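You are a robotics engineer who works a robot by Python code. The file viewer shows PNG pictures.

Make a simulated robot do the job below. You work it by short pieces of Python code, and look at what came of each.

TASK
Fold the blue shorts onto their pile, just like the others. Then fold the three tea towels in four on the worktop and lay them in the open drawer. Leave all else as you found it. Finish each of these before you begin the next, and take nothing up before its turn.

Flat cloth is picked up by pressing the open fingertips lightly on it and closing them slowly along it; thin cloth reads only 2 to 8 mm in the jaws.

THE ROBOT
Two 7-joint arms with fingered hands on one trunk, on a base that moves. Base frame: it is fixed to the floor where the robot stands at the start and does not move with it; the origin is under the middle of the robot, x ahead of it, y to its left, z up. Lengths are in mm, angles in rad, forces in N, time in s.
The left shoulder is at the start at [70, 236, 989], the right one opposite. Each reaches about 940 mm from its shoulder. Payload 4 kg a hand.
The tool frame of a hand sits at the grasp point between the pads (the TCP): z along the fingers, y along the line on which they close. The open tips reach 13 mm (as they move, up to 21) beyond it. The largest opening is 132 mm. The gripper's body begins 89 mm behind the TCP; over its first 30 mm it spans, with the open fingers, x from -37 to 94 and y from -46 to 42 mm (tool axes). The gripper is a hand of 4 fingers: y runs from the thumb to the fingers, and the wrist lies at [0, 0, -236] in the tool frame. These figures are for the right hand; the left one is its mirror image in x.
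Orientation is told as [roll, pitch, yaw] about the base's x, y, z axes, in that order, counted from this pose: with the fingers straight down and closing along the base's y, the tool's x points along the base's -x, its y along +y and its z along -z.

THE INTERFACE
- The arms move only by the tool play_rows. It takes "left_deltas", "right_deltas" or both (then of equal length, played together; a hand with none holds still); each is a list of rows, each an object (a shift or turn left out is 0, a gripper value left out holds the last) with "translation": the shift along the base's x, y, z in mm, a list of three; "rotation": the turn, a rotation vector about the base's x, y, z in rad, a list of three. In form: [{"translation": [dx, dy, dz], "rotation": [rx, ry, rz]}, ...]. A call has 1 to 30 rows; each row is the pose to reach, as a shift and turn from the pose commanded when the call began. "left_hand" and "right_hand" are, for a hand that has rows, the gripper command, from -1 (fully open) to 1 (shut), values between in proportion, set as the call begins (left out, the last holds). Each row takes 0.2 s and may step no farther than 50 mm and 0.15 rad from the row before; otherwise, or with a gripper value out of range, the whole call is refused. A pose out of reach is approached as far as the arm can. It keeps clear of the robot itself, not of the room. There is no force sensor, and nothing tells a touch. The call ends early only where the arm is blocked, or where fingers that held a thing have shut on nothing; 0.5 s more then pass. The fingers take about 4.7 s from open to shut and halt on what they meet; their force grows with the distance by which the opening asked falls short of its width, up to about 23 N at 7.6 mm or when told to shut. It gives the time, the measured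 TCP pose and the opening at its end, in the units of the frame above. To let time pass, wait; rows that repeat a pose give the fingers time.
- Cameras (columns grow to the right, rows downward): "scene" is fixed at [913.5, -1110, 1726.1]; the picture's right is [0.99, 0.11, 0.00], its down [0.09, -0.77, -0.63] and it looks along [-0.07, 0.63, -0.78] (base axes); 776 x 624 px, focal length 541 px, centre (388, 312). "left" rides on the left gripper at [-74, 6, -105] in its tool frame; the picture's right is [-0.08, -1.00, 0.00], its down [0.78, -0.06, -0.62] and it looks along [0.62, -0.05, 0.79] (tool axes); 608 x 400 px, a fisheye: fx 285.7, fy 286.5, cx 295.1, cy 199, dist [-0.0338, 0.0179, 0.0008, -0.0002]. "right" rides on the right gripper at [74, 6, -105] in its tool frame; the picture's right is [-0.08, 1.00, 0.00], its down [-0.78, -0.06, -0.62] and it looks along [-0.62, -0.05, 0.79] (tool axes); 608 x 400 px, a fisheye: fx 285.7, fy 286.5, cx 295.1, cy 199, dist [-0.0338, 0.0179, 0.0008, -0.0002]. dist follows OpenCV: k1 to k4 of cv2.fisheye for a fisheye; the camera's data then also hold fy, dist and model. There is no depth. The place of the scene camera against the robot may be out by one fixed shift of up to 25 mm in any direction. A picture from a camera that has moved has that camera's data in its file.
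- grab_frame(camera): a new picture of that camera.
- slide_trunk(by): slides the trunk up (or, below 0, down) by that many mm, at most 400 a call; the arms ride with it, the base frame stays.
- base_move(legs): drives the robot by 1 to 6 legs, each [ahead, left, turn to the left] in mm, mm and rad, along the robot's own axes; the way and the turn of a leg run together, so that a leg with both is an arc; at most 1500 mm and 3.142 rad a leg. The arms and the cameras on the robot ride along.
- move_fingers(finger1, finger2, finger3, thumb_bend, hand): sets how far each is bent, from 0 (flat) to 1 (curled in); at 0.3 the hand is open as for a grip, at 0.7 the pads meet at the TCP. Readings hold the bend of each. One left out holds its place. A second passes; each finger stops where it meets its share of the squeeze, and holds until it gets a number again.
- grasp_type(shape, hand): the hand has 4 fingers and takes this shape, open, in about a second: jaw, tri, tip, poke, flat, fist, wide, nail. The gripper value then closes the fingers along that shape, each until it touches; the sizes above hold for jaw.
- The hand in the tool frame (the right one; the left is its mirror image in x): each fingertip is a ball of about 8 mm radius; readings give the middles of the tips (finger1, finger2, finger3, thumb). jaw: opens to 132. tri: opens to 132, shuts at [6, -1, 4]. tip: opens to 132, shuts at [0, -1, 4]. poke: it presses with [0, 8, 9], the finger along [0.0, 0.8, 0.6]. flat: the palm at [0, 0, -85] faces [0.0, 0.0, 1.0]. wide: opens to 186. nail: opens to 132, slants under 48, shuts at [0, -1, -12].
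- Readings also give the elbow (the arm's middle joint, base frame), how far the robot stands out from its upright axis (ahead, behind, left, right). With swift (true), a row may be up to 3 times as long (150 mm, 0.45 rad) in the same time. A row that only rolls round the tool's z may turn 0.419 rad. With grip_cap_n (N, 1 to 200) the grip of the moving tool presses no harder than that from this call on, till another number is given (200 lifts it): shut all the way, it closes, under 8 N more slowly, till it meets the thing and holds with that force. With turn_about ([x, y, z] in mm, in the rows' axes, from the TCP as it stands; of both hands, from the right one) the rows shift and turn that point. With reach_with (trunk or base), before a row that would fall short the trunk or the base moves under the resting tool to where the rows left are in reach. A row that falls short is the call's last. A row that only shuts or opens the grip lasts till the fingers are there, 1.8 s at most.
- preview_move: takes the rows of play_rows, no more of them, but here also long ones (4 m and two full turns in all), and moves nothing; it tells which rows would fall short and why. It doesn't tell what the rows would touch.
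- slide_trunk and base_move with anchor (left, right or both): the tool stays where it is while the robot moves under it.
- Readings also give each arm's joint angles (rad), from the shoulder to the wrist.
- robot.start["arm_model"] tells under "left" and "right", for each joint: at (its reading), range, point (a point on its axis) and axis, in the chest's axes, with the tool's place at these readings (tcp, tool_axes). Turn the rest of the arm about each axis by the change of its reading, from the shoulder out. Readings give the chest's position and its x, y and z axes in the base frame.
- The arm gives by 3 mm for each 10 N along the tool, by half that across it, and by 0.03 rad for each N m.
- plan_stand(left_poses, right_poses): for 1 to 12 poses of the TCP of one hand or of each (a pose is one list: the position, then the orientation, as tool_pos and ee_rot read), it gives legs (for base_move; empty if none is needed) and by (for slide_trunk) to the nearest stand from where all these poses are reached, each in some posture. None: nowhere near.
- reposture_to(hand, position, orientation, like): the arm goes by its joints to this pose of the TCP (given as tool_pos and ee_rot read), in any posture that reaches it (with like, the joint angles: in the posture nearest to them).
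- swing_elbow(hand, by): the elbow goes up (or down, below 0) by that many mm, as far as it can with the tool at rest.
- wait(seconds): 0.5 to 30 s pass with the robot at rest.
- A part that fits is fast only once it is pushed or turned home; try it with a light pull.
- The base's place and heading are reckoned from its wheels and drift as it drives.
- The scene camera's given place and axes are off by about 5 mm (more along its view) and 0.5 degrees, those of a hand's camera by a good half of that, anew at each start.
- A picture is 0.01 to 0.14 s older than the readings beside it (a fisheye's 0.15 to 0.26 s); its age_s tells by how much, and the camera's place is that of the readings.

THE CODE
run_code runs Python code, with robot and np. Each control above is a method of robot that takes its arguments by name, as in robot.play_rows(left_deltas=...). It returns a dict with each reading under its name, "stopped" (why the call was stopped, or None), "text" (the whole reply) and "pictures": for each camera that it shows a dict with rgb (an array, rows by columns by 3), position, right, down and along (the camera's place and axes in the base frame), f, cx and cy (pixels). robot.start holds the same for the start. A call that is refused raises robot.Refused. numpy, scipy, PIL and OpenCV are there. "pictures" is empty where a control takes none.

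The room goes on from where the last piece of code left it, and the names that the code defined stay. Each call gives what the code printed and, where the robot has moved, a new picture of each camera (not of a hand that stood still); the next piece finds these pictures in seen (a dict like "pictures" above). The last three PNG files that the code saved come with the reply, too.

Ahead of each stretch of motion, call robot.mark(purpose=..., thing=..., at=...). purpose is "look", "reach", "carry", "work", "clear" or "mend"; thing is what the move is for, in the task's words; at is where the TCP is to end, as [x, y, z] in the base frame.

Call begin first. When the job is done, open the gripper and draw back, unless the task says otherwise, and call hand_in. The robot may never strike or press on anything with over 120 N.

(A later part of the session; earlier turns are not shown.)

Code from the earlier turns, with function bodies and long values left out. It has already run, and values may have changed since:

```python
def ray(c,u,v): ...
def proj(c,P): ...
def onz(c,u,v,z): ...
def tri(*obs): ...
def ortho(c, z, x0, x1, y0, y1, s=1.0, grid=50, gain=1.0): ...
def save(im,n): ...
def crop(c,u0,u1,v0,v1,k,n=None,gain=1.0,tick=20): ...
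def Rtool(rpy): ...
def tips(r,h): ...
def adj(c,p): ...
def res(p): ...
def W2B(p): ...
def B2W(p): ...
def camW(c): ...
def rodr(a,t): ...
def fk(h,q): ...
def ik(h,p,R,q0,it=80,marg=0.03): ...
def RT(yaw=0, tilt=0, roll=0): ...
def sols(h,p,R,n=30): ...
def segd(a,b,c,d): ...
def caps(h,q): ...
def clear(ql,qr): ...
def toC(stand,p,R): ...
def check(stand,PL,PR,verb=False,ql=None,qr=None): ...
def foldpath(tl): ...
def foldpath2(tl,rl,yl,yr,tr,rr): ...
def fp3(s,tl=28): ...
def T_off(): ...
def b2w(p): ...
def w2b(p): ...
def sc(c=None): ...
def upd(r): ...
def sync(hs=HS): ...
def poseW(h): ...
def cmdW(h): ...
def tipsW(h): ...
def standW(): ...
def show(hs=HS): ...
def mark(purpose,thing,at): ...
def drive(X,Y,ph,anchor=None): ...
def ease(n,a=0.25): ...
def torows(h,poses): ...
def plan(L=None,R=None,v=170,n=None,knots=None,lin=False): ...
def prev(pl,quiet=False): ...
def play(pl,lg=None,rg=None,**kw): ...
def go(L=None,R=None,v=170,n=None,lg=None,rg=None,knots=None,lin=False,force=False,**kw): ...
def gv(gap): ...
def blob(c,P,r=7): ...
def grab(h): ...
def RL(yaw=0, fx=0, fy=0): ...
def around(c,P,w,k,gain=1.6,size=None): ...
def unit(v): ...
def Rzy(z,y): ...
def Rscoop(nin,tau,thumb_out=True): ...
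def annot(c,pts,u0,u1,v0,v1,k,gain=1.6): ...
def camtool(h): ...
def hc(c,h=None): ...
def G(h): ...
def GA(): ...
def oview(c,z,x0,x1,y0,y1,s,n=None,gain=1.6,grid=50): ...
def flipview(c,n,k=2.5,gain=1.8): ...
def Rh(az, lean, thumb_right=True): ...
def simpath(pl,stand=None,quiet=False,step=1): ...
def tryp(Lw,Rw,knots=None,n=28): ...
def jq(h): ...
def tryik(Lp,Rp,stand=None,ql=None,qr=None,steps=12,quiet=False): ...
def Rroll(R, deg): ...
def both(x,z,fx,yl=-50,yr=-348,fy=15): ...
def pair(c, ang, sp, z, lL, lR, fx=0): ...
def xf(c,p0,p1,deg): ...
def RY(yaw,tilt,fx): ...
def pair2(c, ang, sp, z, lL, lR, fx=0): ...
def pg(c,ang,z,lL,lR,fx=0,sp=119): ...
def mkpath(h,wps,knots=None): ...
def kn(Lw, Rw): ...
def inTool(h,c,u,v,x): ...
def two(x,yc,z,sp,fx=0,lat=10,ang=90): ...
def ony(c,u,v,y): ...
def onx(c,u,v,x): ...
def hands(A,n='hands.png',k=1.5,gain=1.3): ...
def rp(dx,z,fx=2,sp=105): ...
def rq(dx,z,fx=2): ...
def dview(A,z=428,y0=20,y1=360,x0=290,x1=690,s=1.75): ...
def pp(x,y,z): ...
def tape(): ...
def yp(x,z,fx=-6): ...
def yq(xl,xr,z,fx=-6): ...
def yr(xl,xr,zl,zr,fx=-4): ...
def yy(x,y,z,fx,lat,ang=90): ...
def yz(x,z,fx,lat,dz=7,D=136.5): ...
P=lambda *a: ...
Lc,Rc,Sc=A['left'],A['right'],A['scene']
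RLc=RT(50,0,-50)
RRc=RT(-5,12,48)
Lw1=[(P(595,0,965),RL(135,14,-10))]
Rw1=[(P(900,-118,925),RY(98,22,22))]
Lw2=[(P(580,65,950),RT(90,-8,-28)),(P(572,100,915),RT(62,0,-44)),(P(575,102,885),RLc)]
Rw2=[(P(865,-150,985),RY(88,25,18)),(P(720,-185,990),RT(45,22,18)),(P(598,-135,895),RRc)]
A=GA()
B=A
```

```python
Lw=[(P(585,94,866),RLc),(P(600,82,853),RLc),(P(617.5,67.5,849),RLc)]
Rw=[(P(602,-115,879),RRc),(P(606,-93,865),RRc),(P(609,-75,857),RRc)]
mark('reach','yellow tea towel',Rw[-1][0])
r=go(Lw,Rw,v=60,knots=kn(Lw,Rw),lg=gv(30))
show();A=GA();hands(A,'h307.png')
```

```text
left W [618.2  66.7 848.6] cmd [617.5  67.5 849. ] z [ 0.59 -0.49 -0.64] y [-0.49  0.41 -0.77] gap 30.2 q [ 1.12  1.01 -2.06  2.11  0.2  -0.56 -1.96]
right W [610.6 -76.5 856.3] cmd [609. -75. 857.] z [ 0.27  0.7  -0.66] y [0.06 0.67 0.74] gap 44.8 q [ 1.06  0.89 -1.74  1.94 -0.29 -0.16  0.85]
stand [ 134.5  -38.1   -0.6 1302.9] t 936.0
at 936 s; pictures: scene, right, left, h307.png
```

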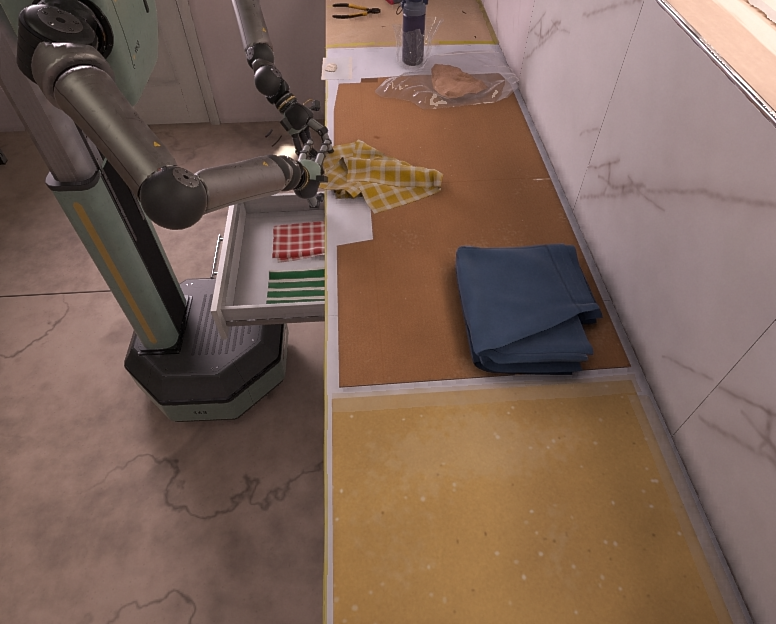

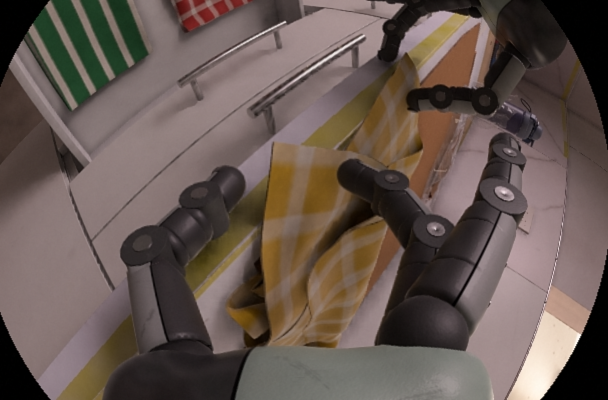

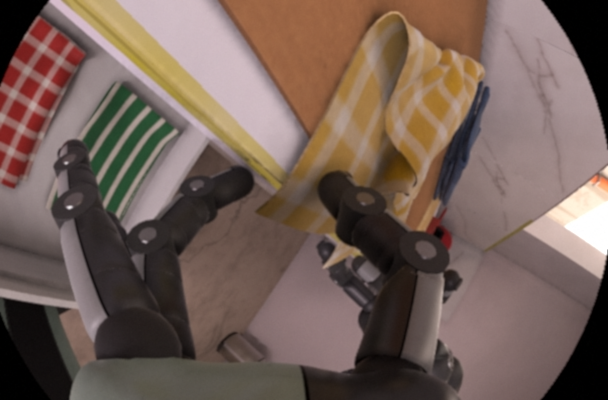

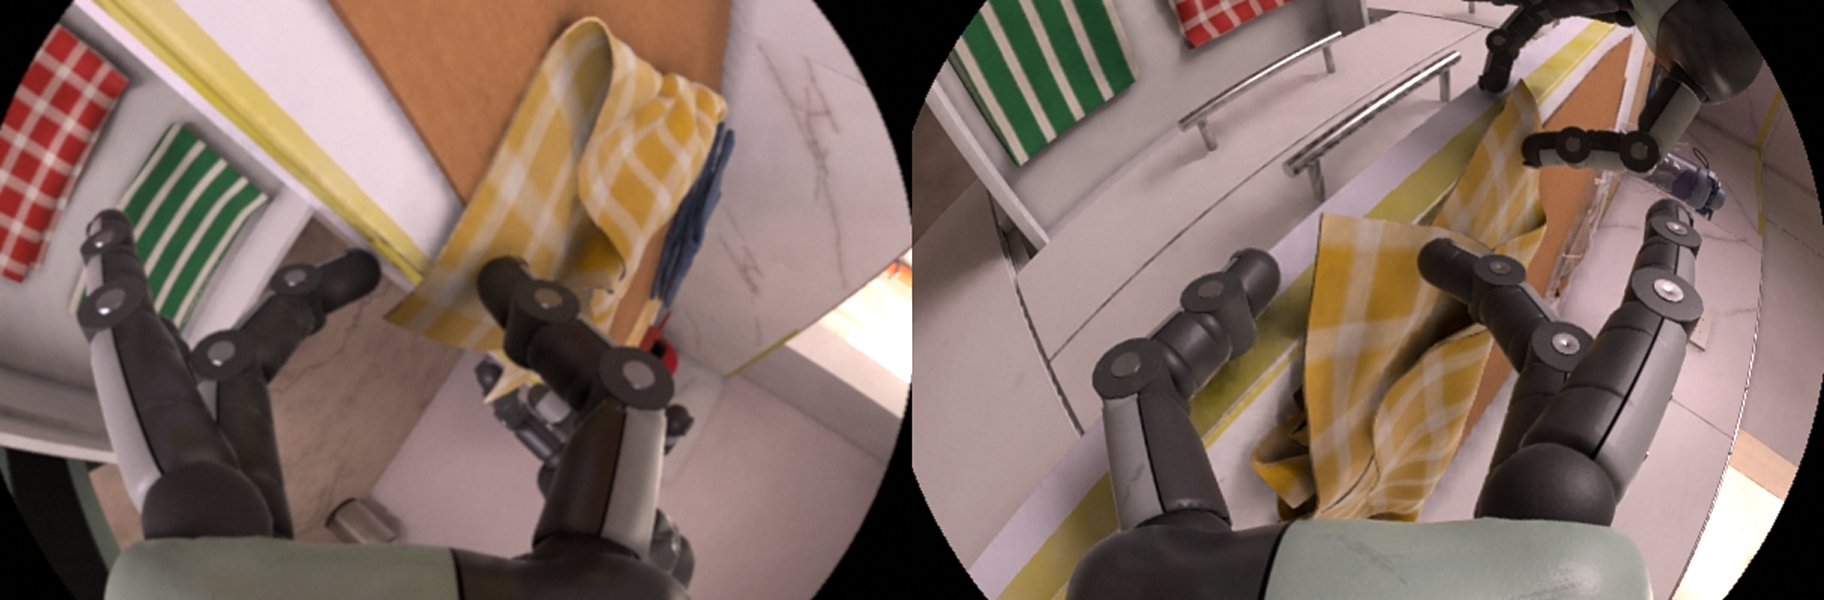

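```python
mark('reach','yellow tea towel',P(610,60,859))
a=P(617.5,66,848);b=P(609.5,59,858.5)
pl={'left':[(a+(b-a)*s,RLc) for s in (0,0.15,0.35,0.55,0.75,0.9,1,1,1,1,1)],'right':[(P(608.5,-74.5,857),RRc)]*11}
r=play(pl,lg=1,rg=1)
show();A=GA();crop(A['left'],200,400,90,260,5,'c308l.png',1.4);crop(A['right'],200,400,90,260,5,'c308r.png',1.5);
```

```text
left W [610.7  57.3 859.3] cmd [609.5  59.  858.5] z [ 0.59 -0.49 -0.64] y [-0.49  0.41 -0.77] gap 0.0 q [ 1.14  1.   -2.08  2.15  0.21 -0.6  -1.96]
right W [609.2 -75.9 856.1] cmd [608.5 -74.5 857. ] z [ 0.27  0.7  -0.66] y [0.06 0.67 0.74] gap 0.0 q [ 1.06  0.89 -1.74  1.95 -0.29 -0.16  0.85]
stand [ 134.5  -38.1   -0.6 1302.7] t 938.7
at 939 s; pictures: scene, right, left, c308l.png, c308r.png
```

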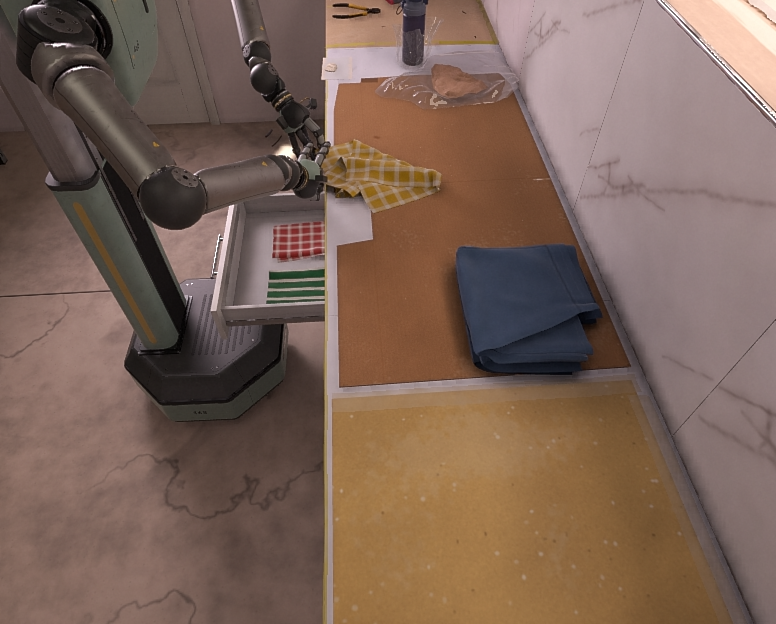

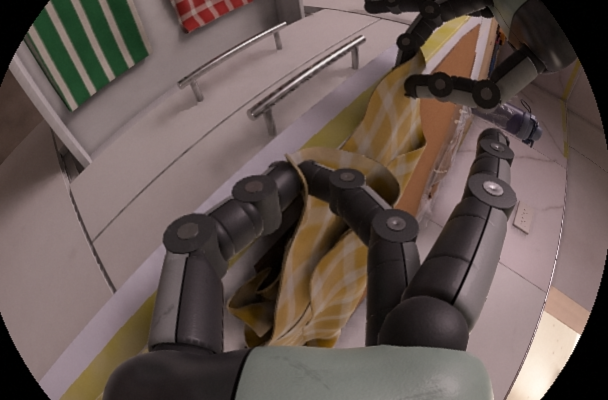

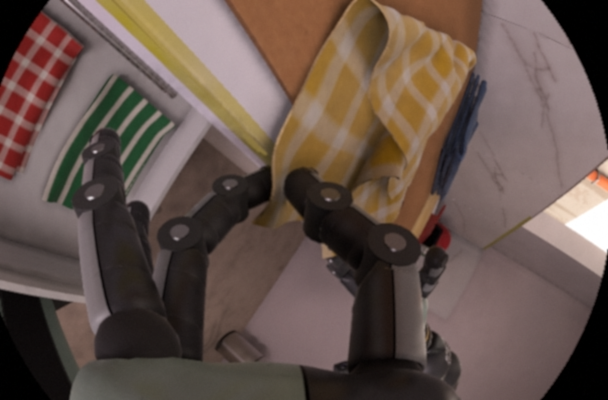

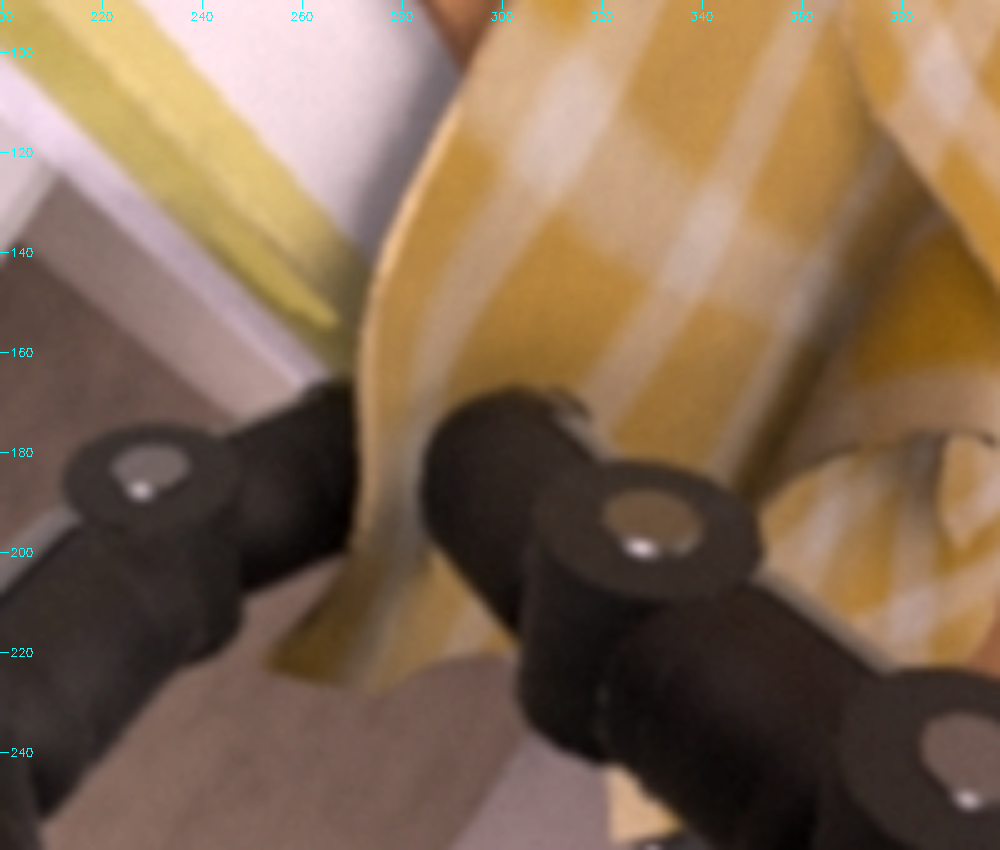

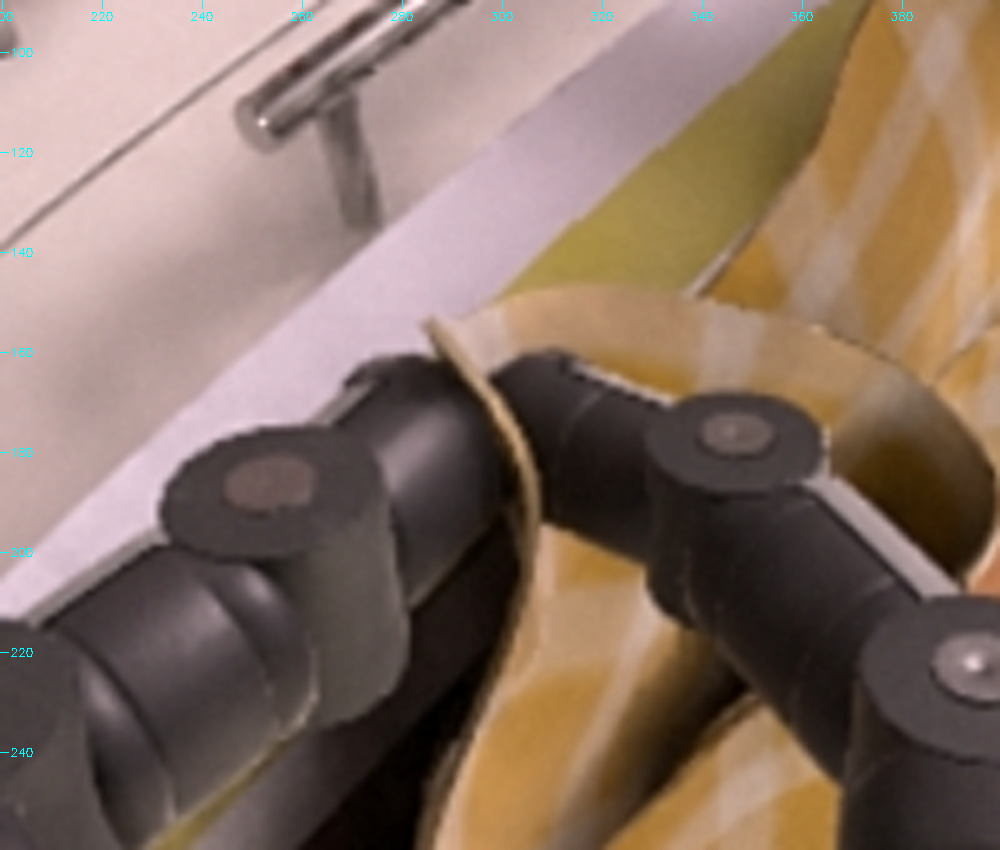

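```python
Lw=[(P(606,68,900),RT(54,0,-46)),(P(620,115,1010),RY(75,-24,32)),(P(640,165,1120),RY(88,-22,25)),(P(645,188,1210),RY(90,-20,25))]
Rw=[(P(606,-88,900),RT(2,12,44)),(P(620,-140,1010),RT(45,28,10)),(P(640,-188,1120),RY(80,24,18)),(P(645,-208,1210),RY(90,20,25))]
if tryp(Lw,Rw,kn(Lw,Rw),24):
    mark('mend','yellow tea towel',Rw[-1][0])
    r=go(Lw,Rw,v=130,knots=kn(Lw,Rw))
    show();A=GA();hands(A,'h309.png')
```

```text
n 24 every row is in reach
left W [ 646.9  186.4 1209.5] cmd [ 645.  188. 1210.] z [ 0.39 -0.34 -0.85] y [-0.91 -0.   -0.42] gap 0.0 q [ 2.12  1.19 -1.6   2.18 -1.31  0.26 -0.52]
right W [ 646.5 -208.8 1209.7] cmd [ 645. -208. 1210.] z [ 0.39  0.34 -0.85] y [-0.91 -0.   -0.42] gap 0.0 q [ 2.08  1.01 -1.57  2.19 -1.27  0.21 -0.36]
stand [ 134.5  -38.1   -0.6 1302.9] t 947.1
at 949 s; pictures: scene, right, left, h309.png
```

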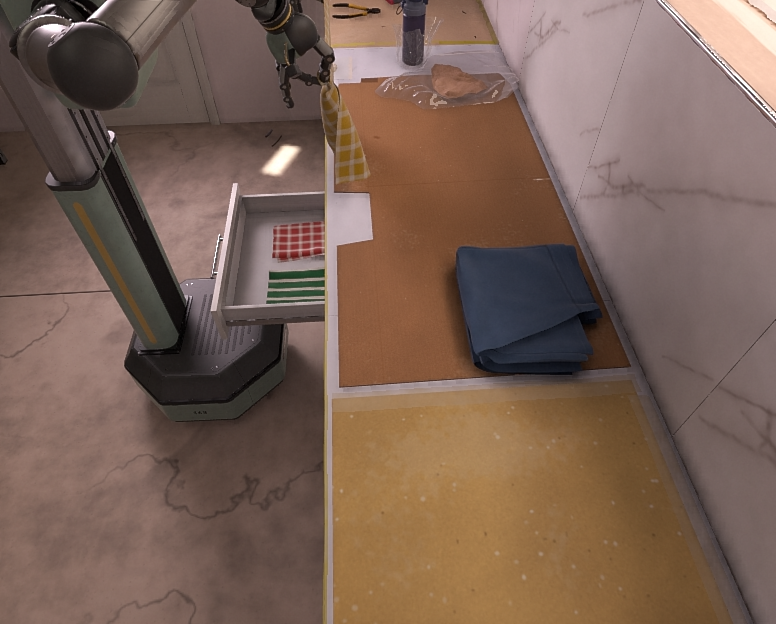

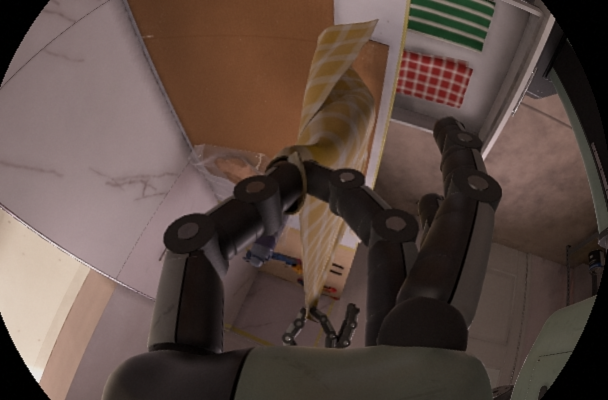

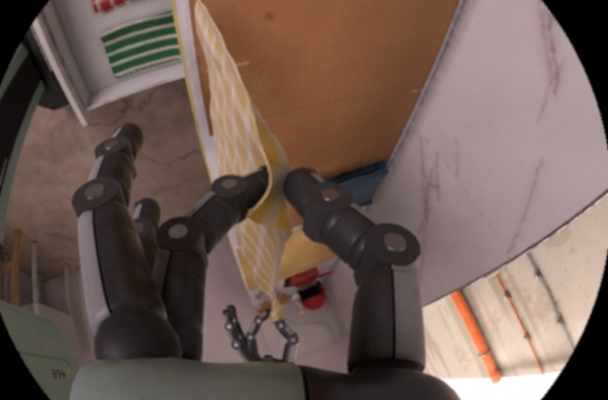

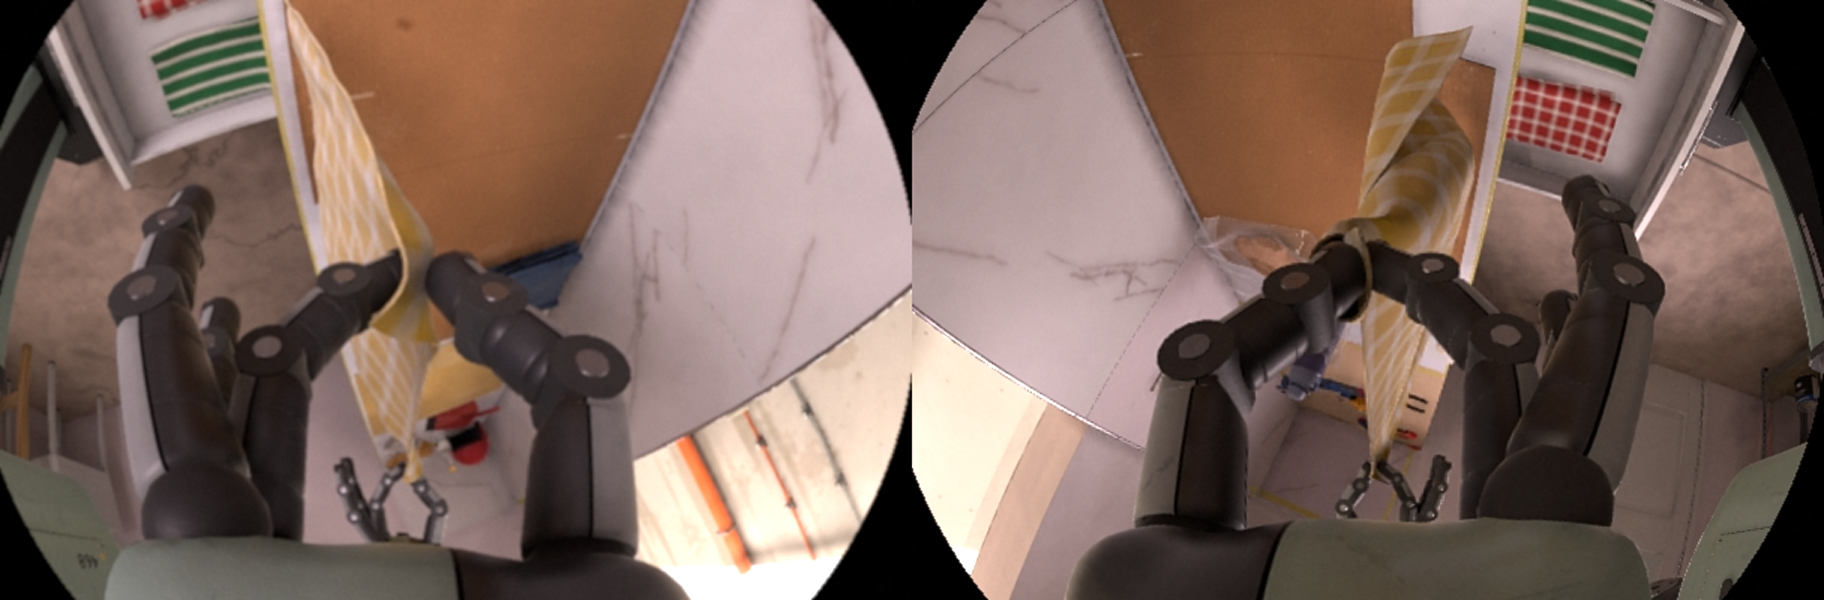

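```python
A=GA()
crop(A['right'],230,420,0,340,3,'c310r.png',1.7);crop(A['left'],170,360,0,350,3,'c310l.png',1.2);crop(A['scene'],270,400,20,200,6,'c310s.png',1.2);
```

```text
at 950 s; pictures: c310r.png, c310l.png, c310s.png
```

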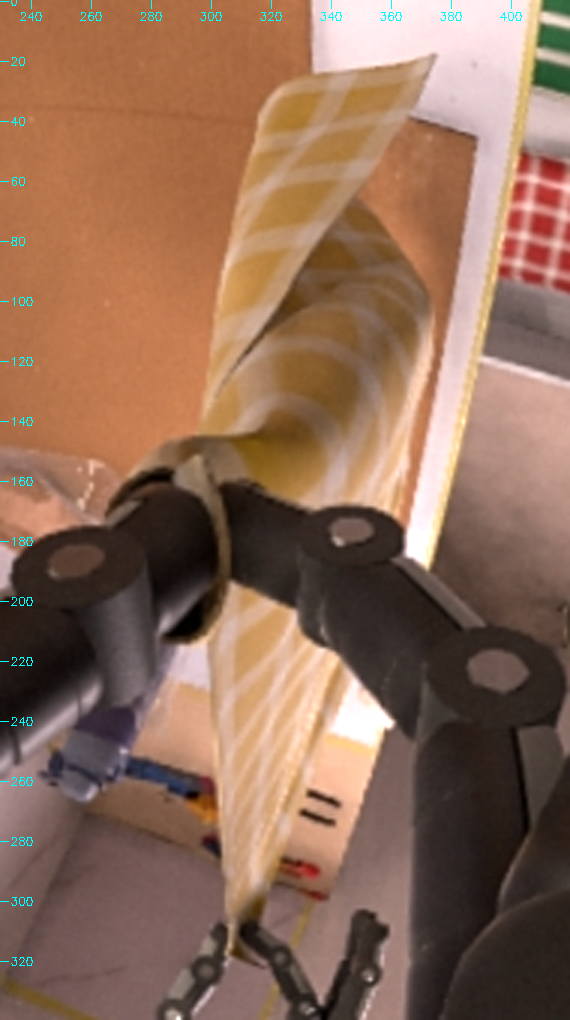

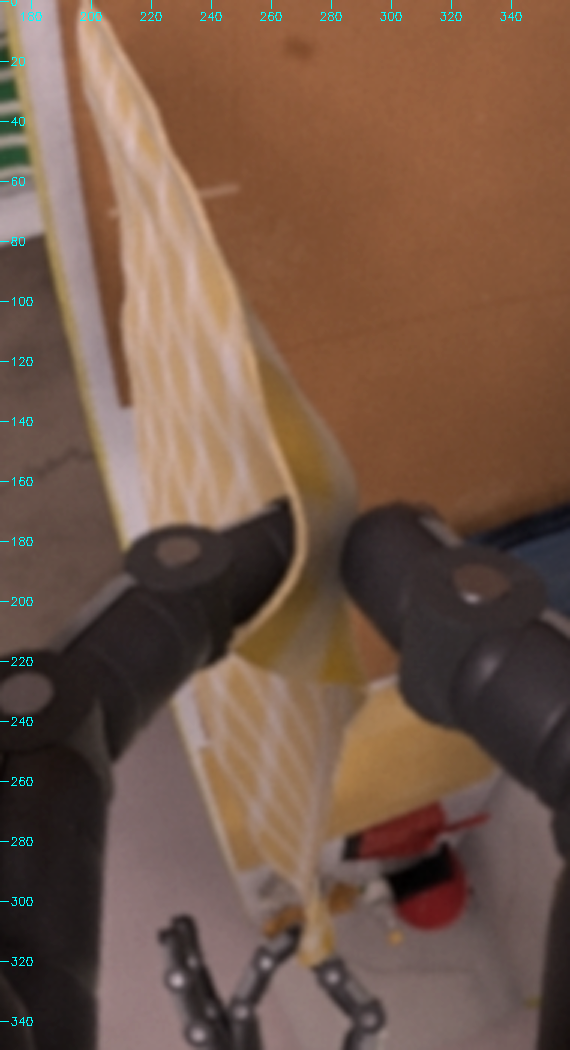

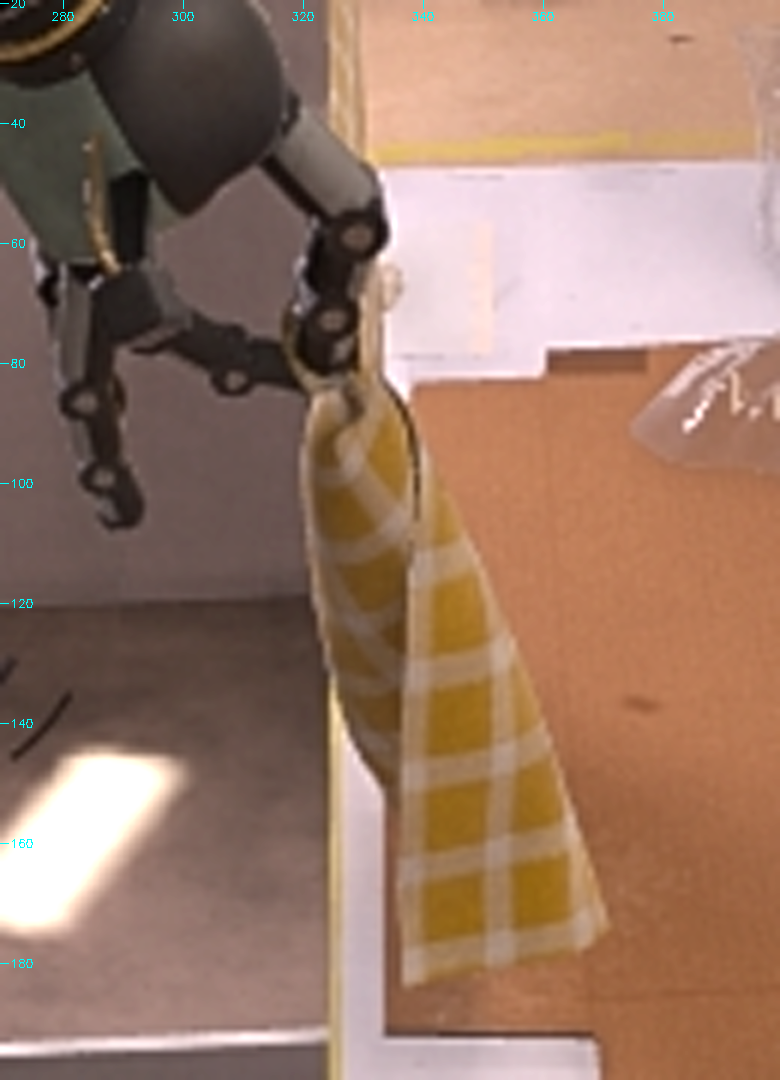

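```python
Lw=[(P(590,194,1200),RY(90,-26,15)),(P(565,197,1130),RY(90,-30,10)),(P(572,198,1030),RY(90,-32,12))]
Rw=[(P(590,-212,1200),RY(90,8,18)),(P(565,-215,1130),RY(90,-4,16)),(P(572,-216,1030),RY(90,-14,16))]
q=tryik(Lw,Rw)
print(tryp(Lw,Rw,kn(Lw,Rw),16))
```

```text
[np.float64(0.0), np.float64(0.0)] clr 341 [ 2.11  1.28 -1.6   2.2  -1.33  0.46 -0.52] [ 2.21  0.87 -1.63  2.26 -1.44  0.31 -0.15]
[np.float64(0.2), np.float64(0.0)] clr 339 [ 1.98  1.39 -1.68  2.26 -1.21  0.43 -0.58] [ 2.21  0.68 -1.81  2.36 -1.43  0.2   0.08]
[np.float64(0.0), np.float64(0.0)] clr 322 [ 1.77  1.43 -1.83  2.23 -0.96  0.23 -0.76] [ 2.02  0.44 -2.    2.29 -1.44 -0.05  0.24]
n 16 every row is in reach
True
at 950 s; pictures: scene
```

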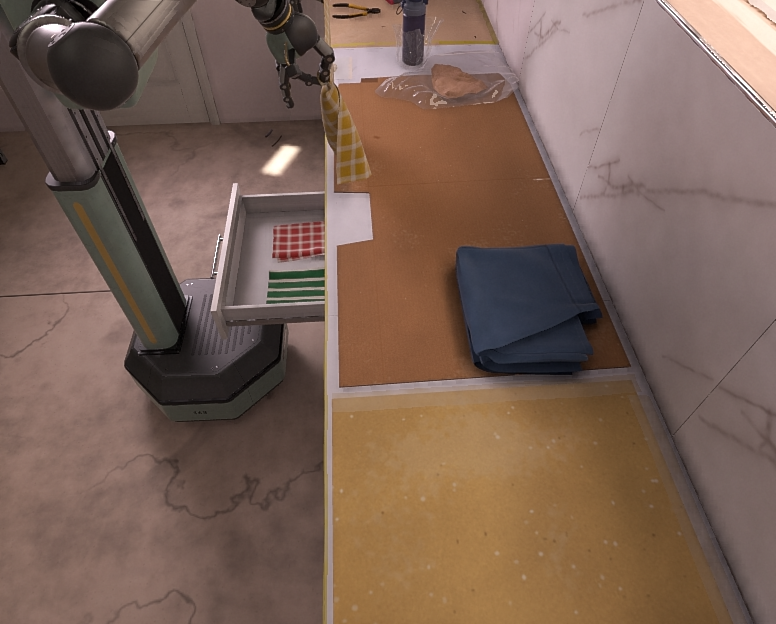

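```python
Lw=[(P(592,194,1212),RY(90,-26,15)),(P(557,196,1185),RY(90,-28,12)),(P(553,197,1115),RY(90,-30,10)),(P(568,198,1035),RY(90,-32,12))]
Rw=[(P(592,-212,1212),RY(90,9,18)),(P(557,-214,1185),RY(90,3,17)),(P(553,-215,1115),RY(90,-5,16)),(P(568,-216,1035),RY(90,-14,16))]
if tryp(Lw,Rw,kn(Lw,Rw),18):
    mark('work','yellow tea towel',Rw[-1][0])
    r=go(Lw,Rw,v=110,knots=kn(Lw,Rw))
    show();A=GA();hands(A,'h311.png');crop(A['scene'],240,400,40,260,4,'c311s.png',1.2);
```

```text
n 18 every row is in reach
left W [ 570.   196.4 1034.6] cmd [ 568.  198. 1035.] z [ 0.17 -0.52 -0.83] y [-0.98  0.   -0.21] gap 0.0 q [ 1.77  1.45 -1.79  2.27 -0.99  0.23 -0.74]
right W [ 569.4 -217.4 1034. ] cmd [ 568. -216. 1035.] z [ 0.27 -0.24 -0.93] y [-0.96  0.   -0.27] gap 0.0 q [ 2.2   0.36 -2.15  2.34 -1.25  0.    0.28]
stand [ 134.5  -38.1   -0.6 1302.1] t 954.0
at 955 s; pictures: scene, right, left, h311.png, c311s.png
```

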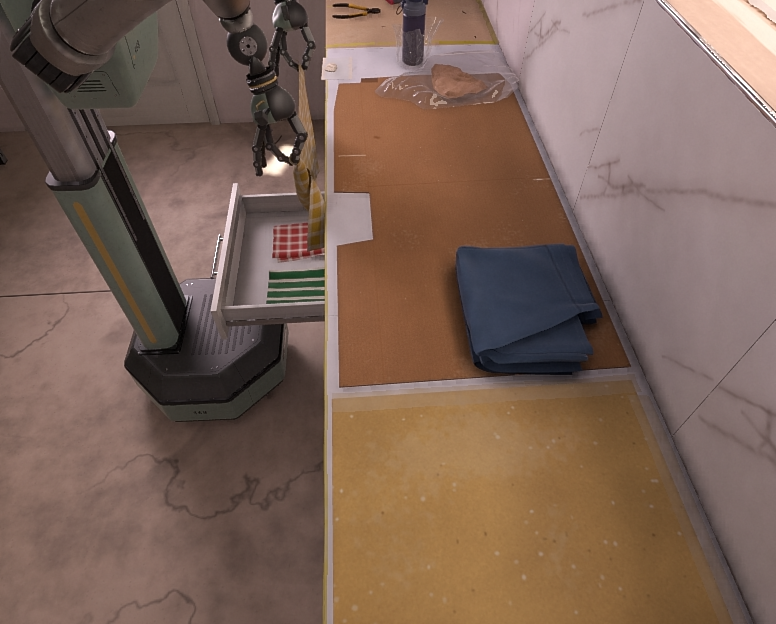

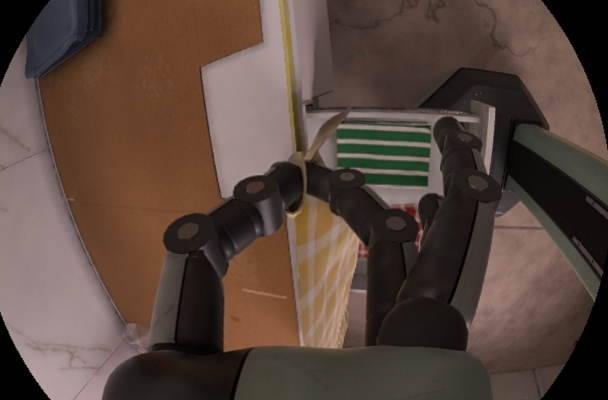

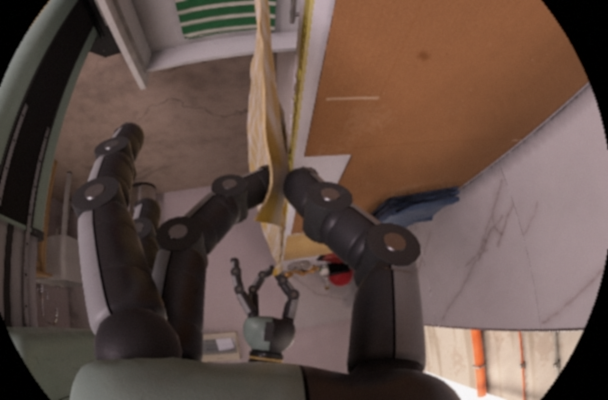

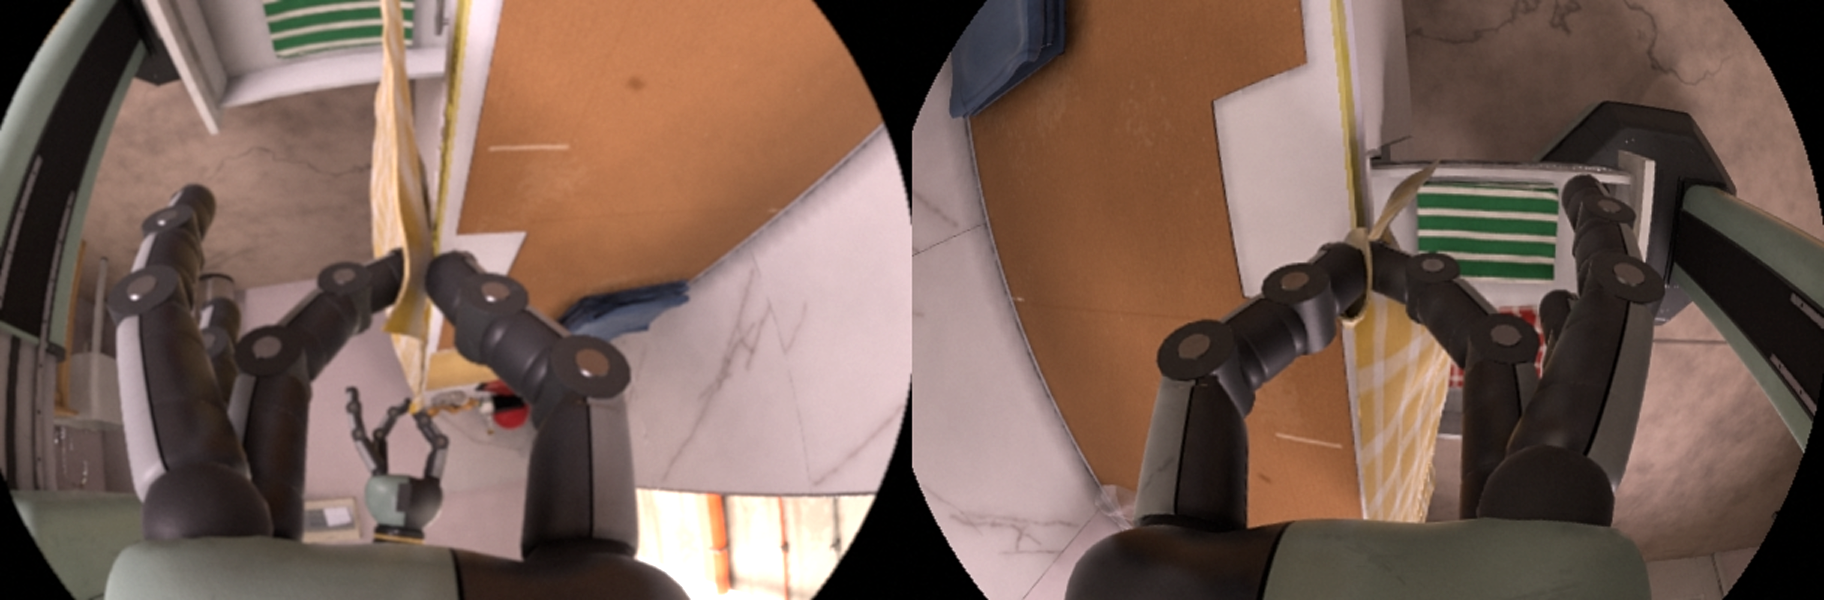

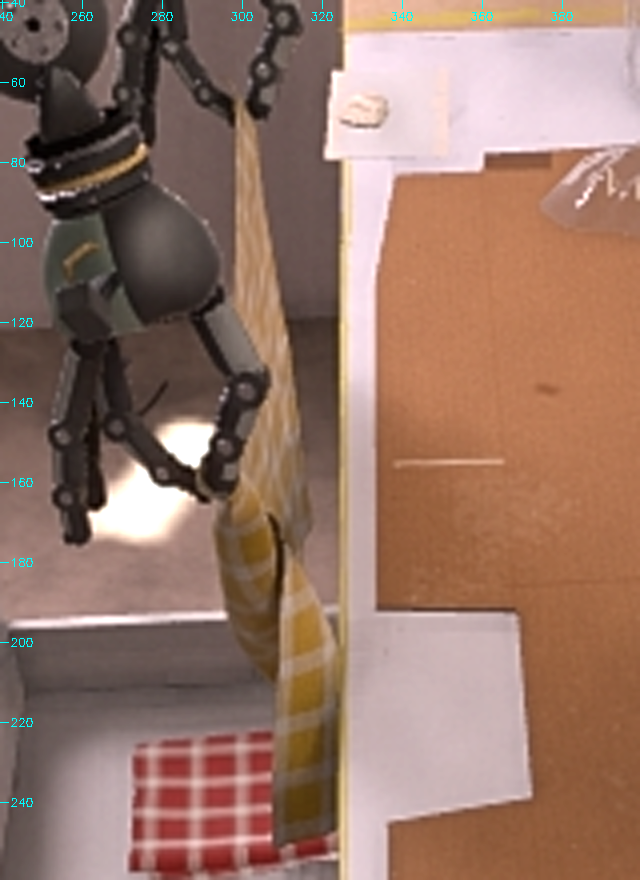

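```python
Lw=[(P(670,198,1010),RY(90,-30,12)),(P(770,198,995),RY(90,-28,14)),(P(865,198,1000),RY(90,-26,20))]
Rw=[(P(670,-218,1010),RY(90,-14,16)),(P(770,-218,995),RY(90,-13,20)),(P(865,-218,1000),RY(90,-10,26))]
if tryp(Lw,Rw,kn(Lw,Rw),18):
    mark('work','yellow tea towel',Rw[-1][0])
    r=go(Lw,Rw,v=100,knots=kn(Lw,Rw))
    show();A=GA();hands(A,'h312.png');oview(A['scene'],855,520,1000,-350,300,1.8,'o312.png',1.2);
```

```text
n 18 every row is in reach
left W [866.9 195.6 999.4] cmd [ 865.  198. 1000.] z [ 0.3  -0.44 -0.85] y [-0.94  0.   -0.34] gap 0.0 q [ 1.68  0.74 -1.89  1.21 -0.82  0.38 -1.02]
right W [ 866.9 -219.5  998.4] cmd [ 865. -218. 1000.] z [ 0.43 -0.17 -0.89] y [-0.9   0.   -0.44] gap 0.0 q [ 1.84  0.27 -2.15  1.3  -1.06 -0.09 -0.5 ]
stand [ 134.5  -38.1   -0.6 1302.1] t 959.3
at 959 s; pictures: scene, right, left, h312.png, o312.png
```

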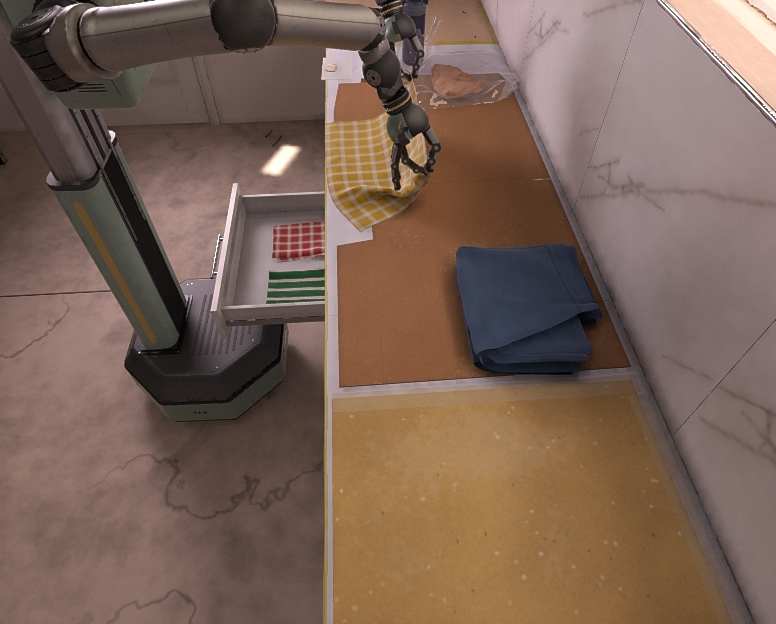

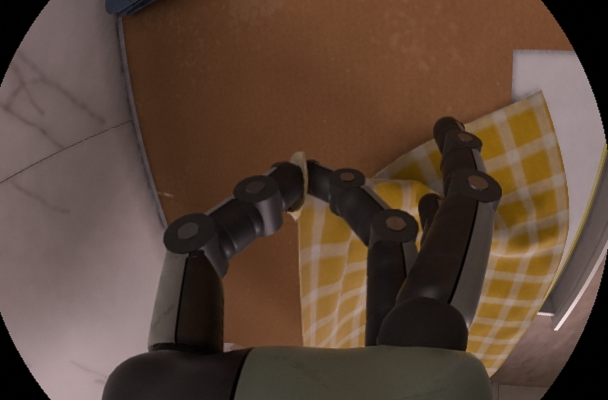

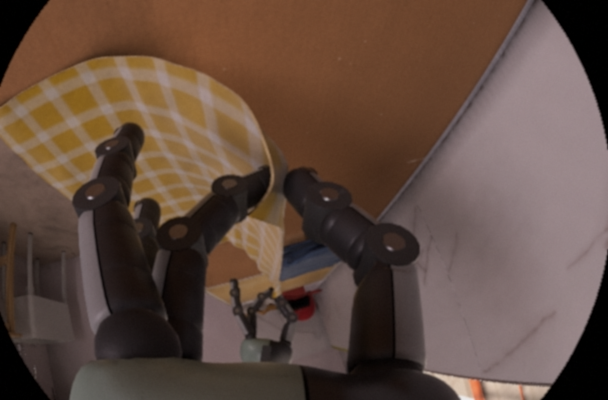

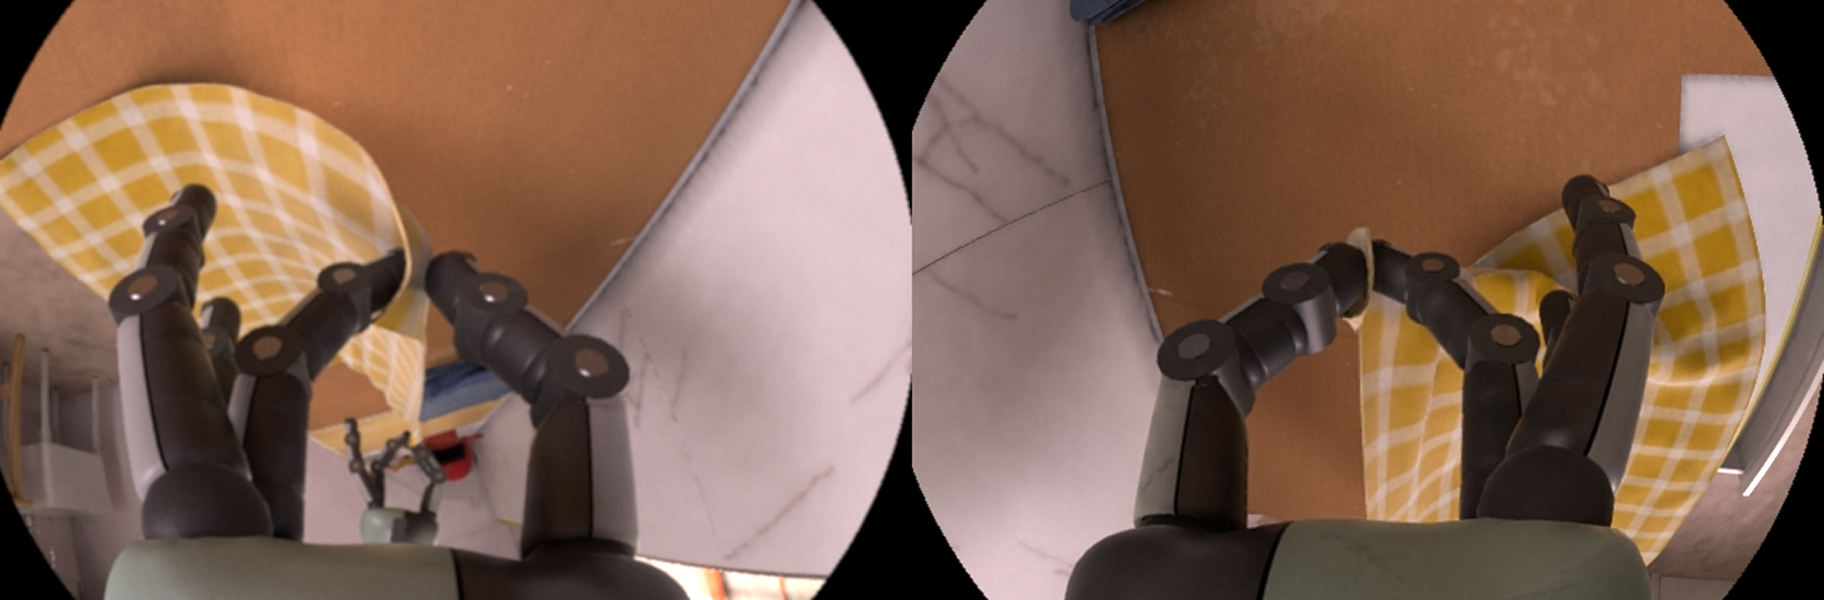

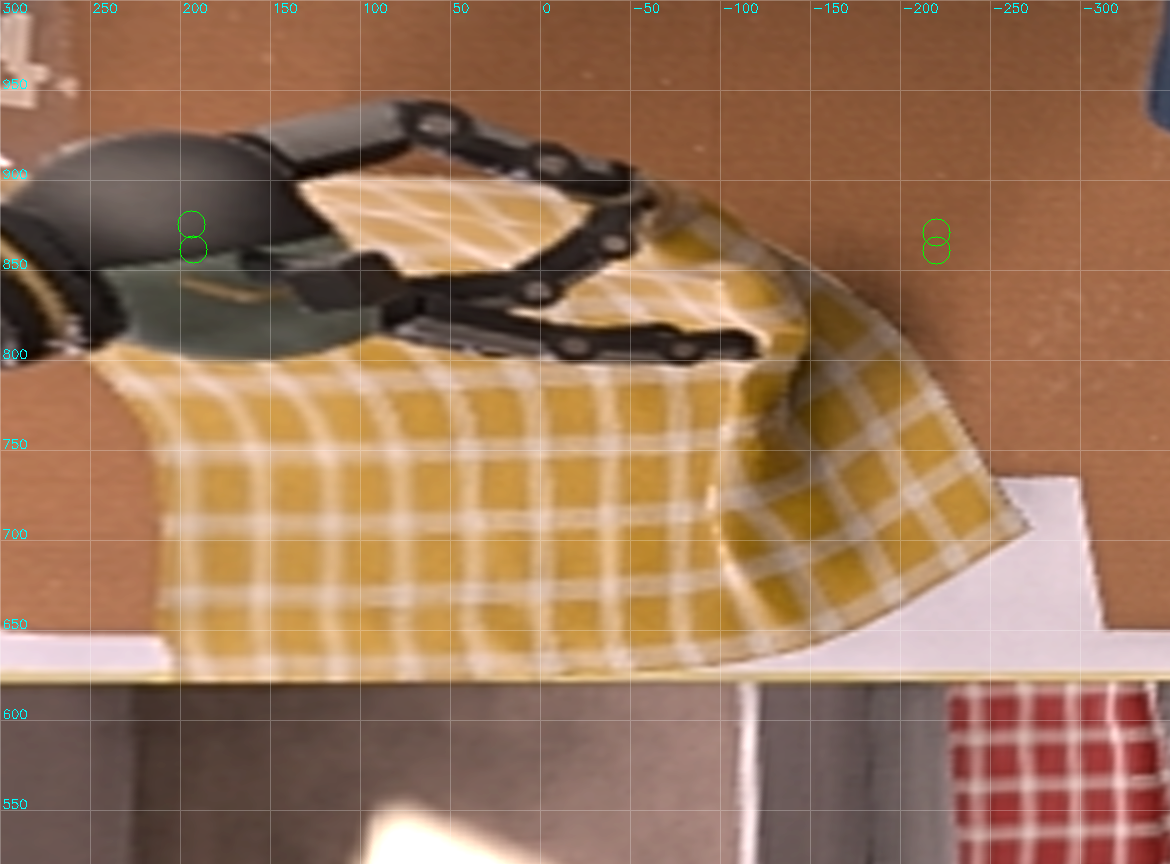

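```python
Lw=[(P(900,198,990),RY(90,-26,27)),(P(940,198,972),RY(90,-26,35))]
Rw=[(P(897,-220,988),RY(90,-15,33)),(P(935,-221,968),RY(90,-18,41))]
q=tryik(Lw,Rw)
if tryp(Lw,Rw,kn(Lw,Rw),8):
    mark('work','yellow tea towel',Rw[-1][0])
    r=go(Lw,Rw,v=70,knots=kn(Lw,Rw))
    show();A=GA();hands(A,'h313.png');oview(A['scene'],855,520,1000,-350,300,1.8,'o313.png',1.2);
```

```text
[np.float64(0.0), np.float64(0.1)] clr 326 [ 1.61  0.69 -1.89  1.11 -0.69  0.35 -1.07] [ 1.78  0.17 -2.21  1.16 -1.03 -0.2  -0.47]
[np.float64(0.1), np.float64(0.1)] clr 315 [ 1.53  0.64 -1.88  1.   -0.52  0.32 -1.14] [ 1.69  0.09 -2.26  1.01 -0.94 -0.32 -0.46]
n 8 every row is in reach
left W [941.6 194.7 970.4] cmd [940. 198. 972.] z [ 0.51 -0.44 -0.74] y [-0.82  0.01 -0.57] gap 0.0 q [ 1.53  0.67 -1.87  1.05 -0.53  0.29 -1.14]
right W [ 937.4 -222.3  967.1] cmd [ 935. -221.  968.] z [ 0.62 -0.31 -0.72] y [-0.76 -0.   -0.66] gap 0.0 q [ 1.68  0.13 -2.19  1.04 -0.97 -0.38 -0.49]
stand [ 134.5  -38.1   -0.6 1302.8] t 961.7
at 962 s; pictures: scene, right, left, h313.png, o313.png
```

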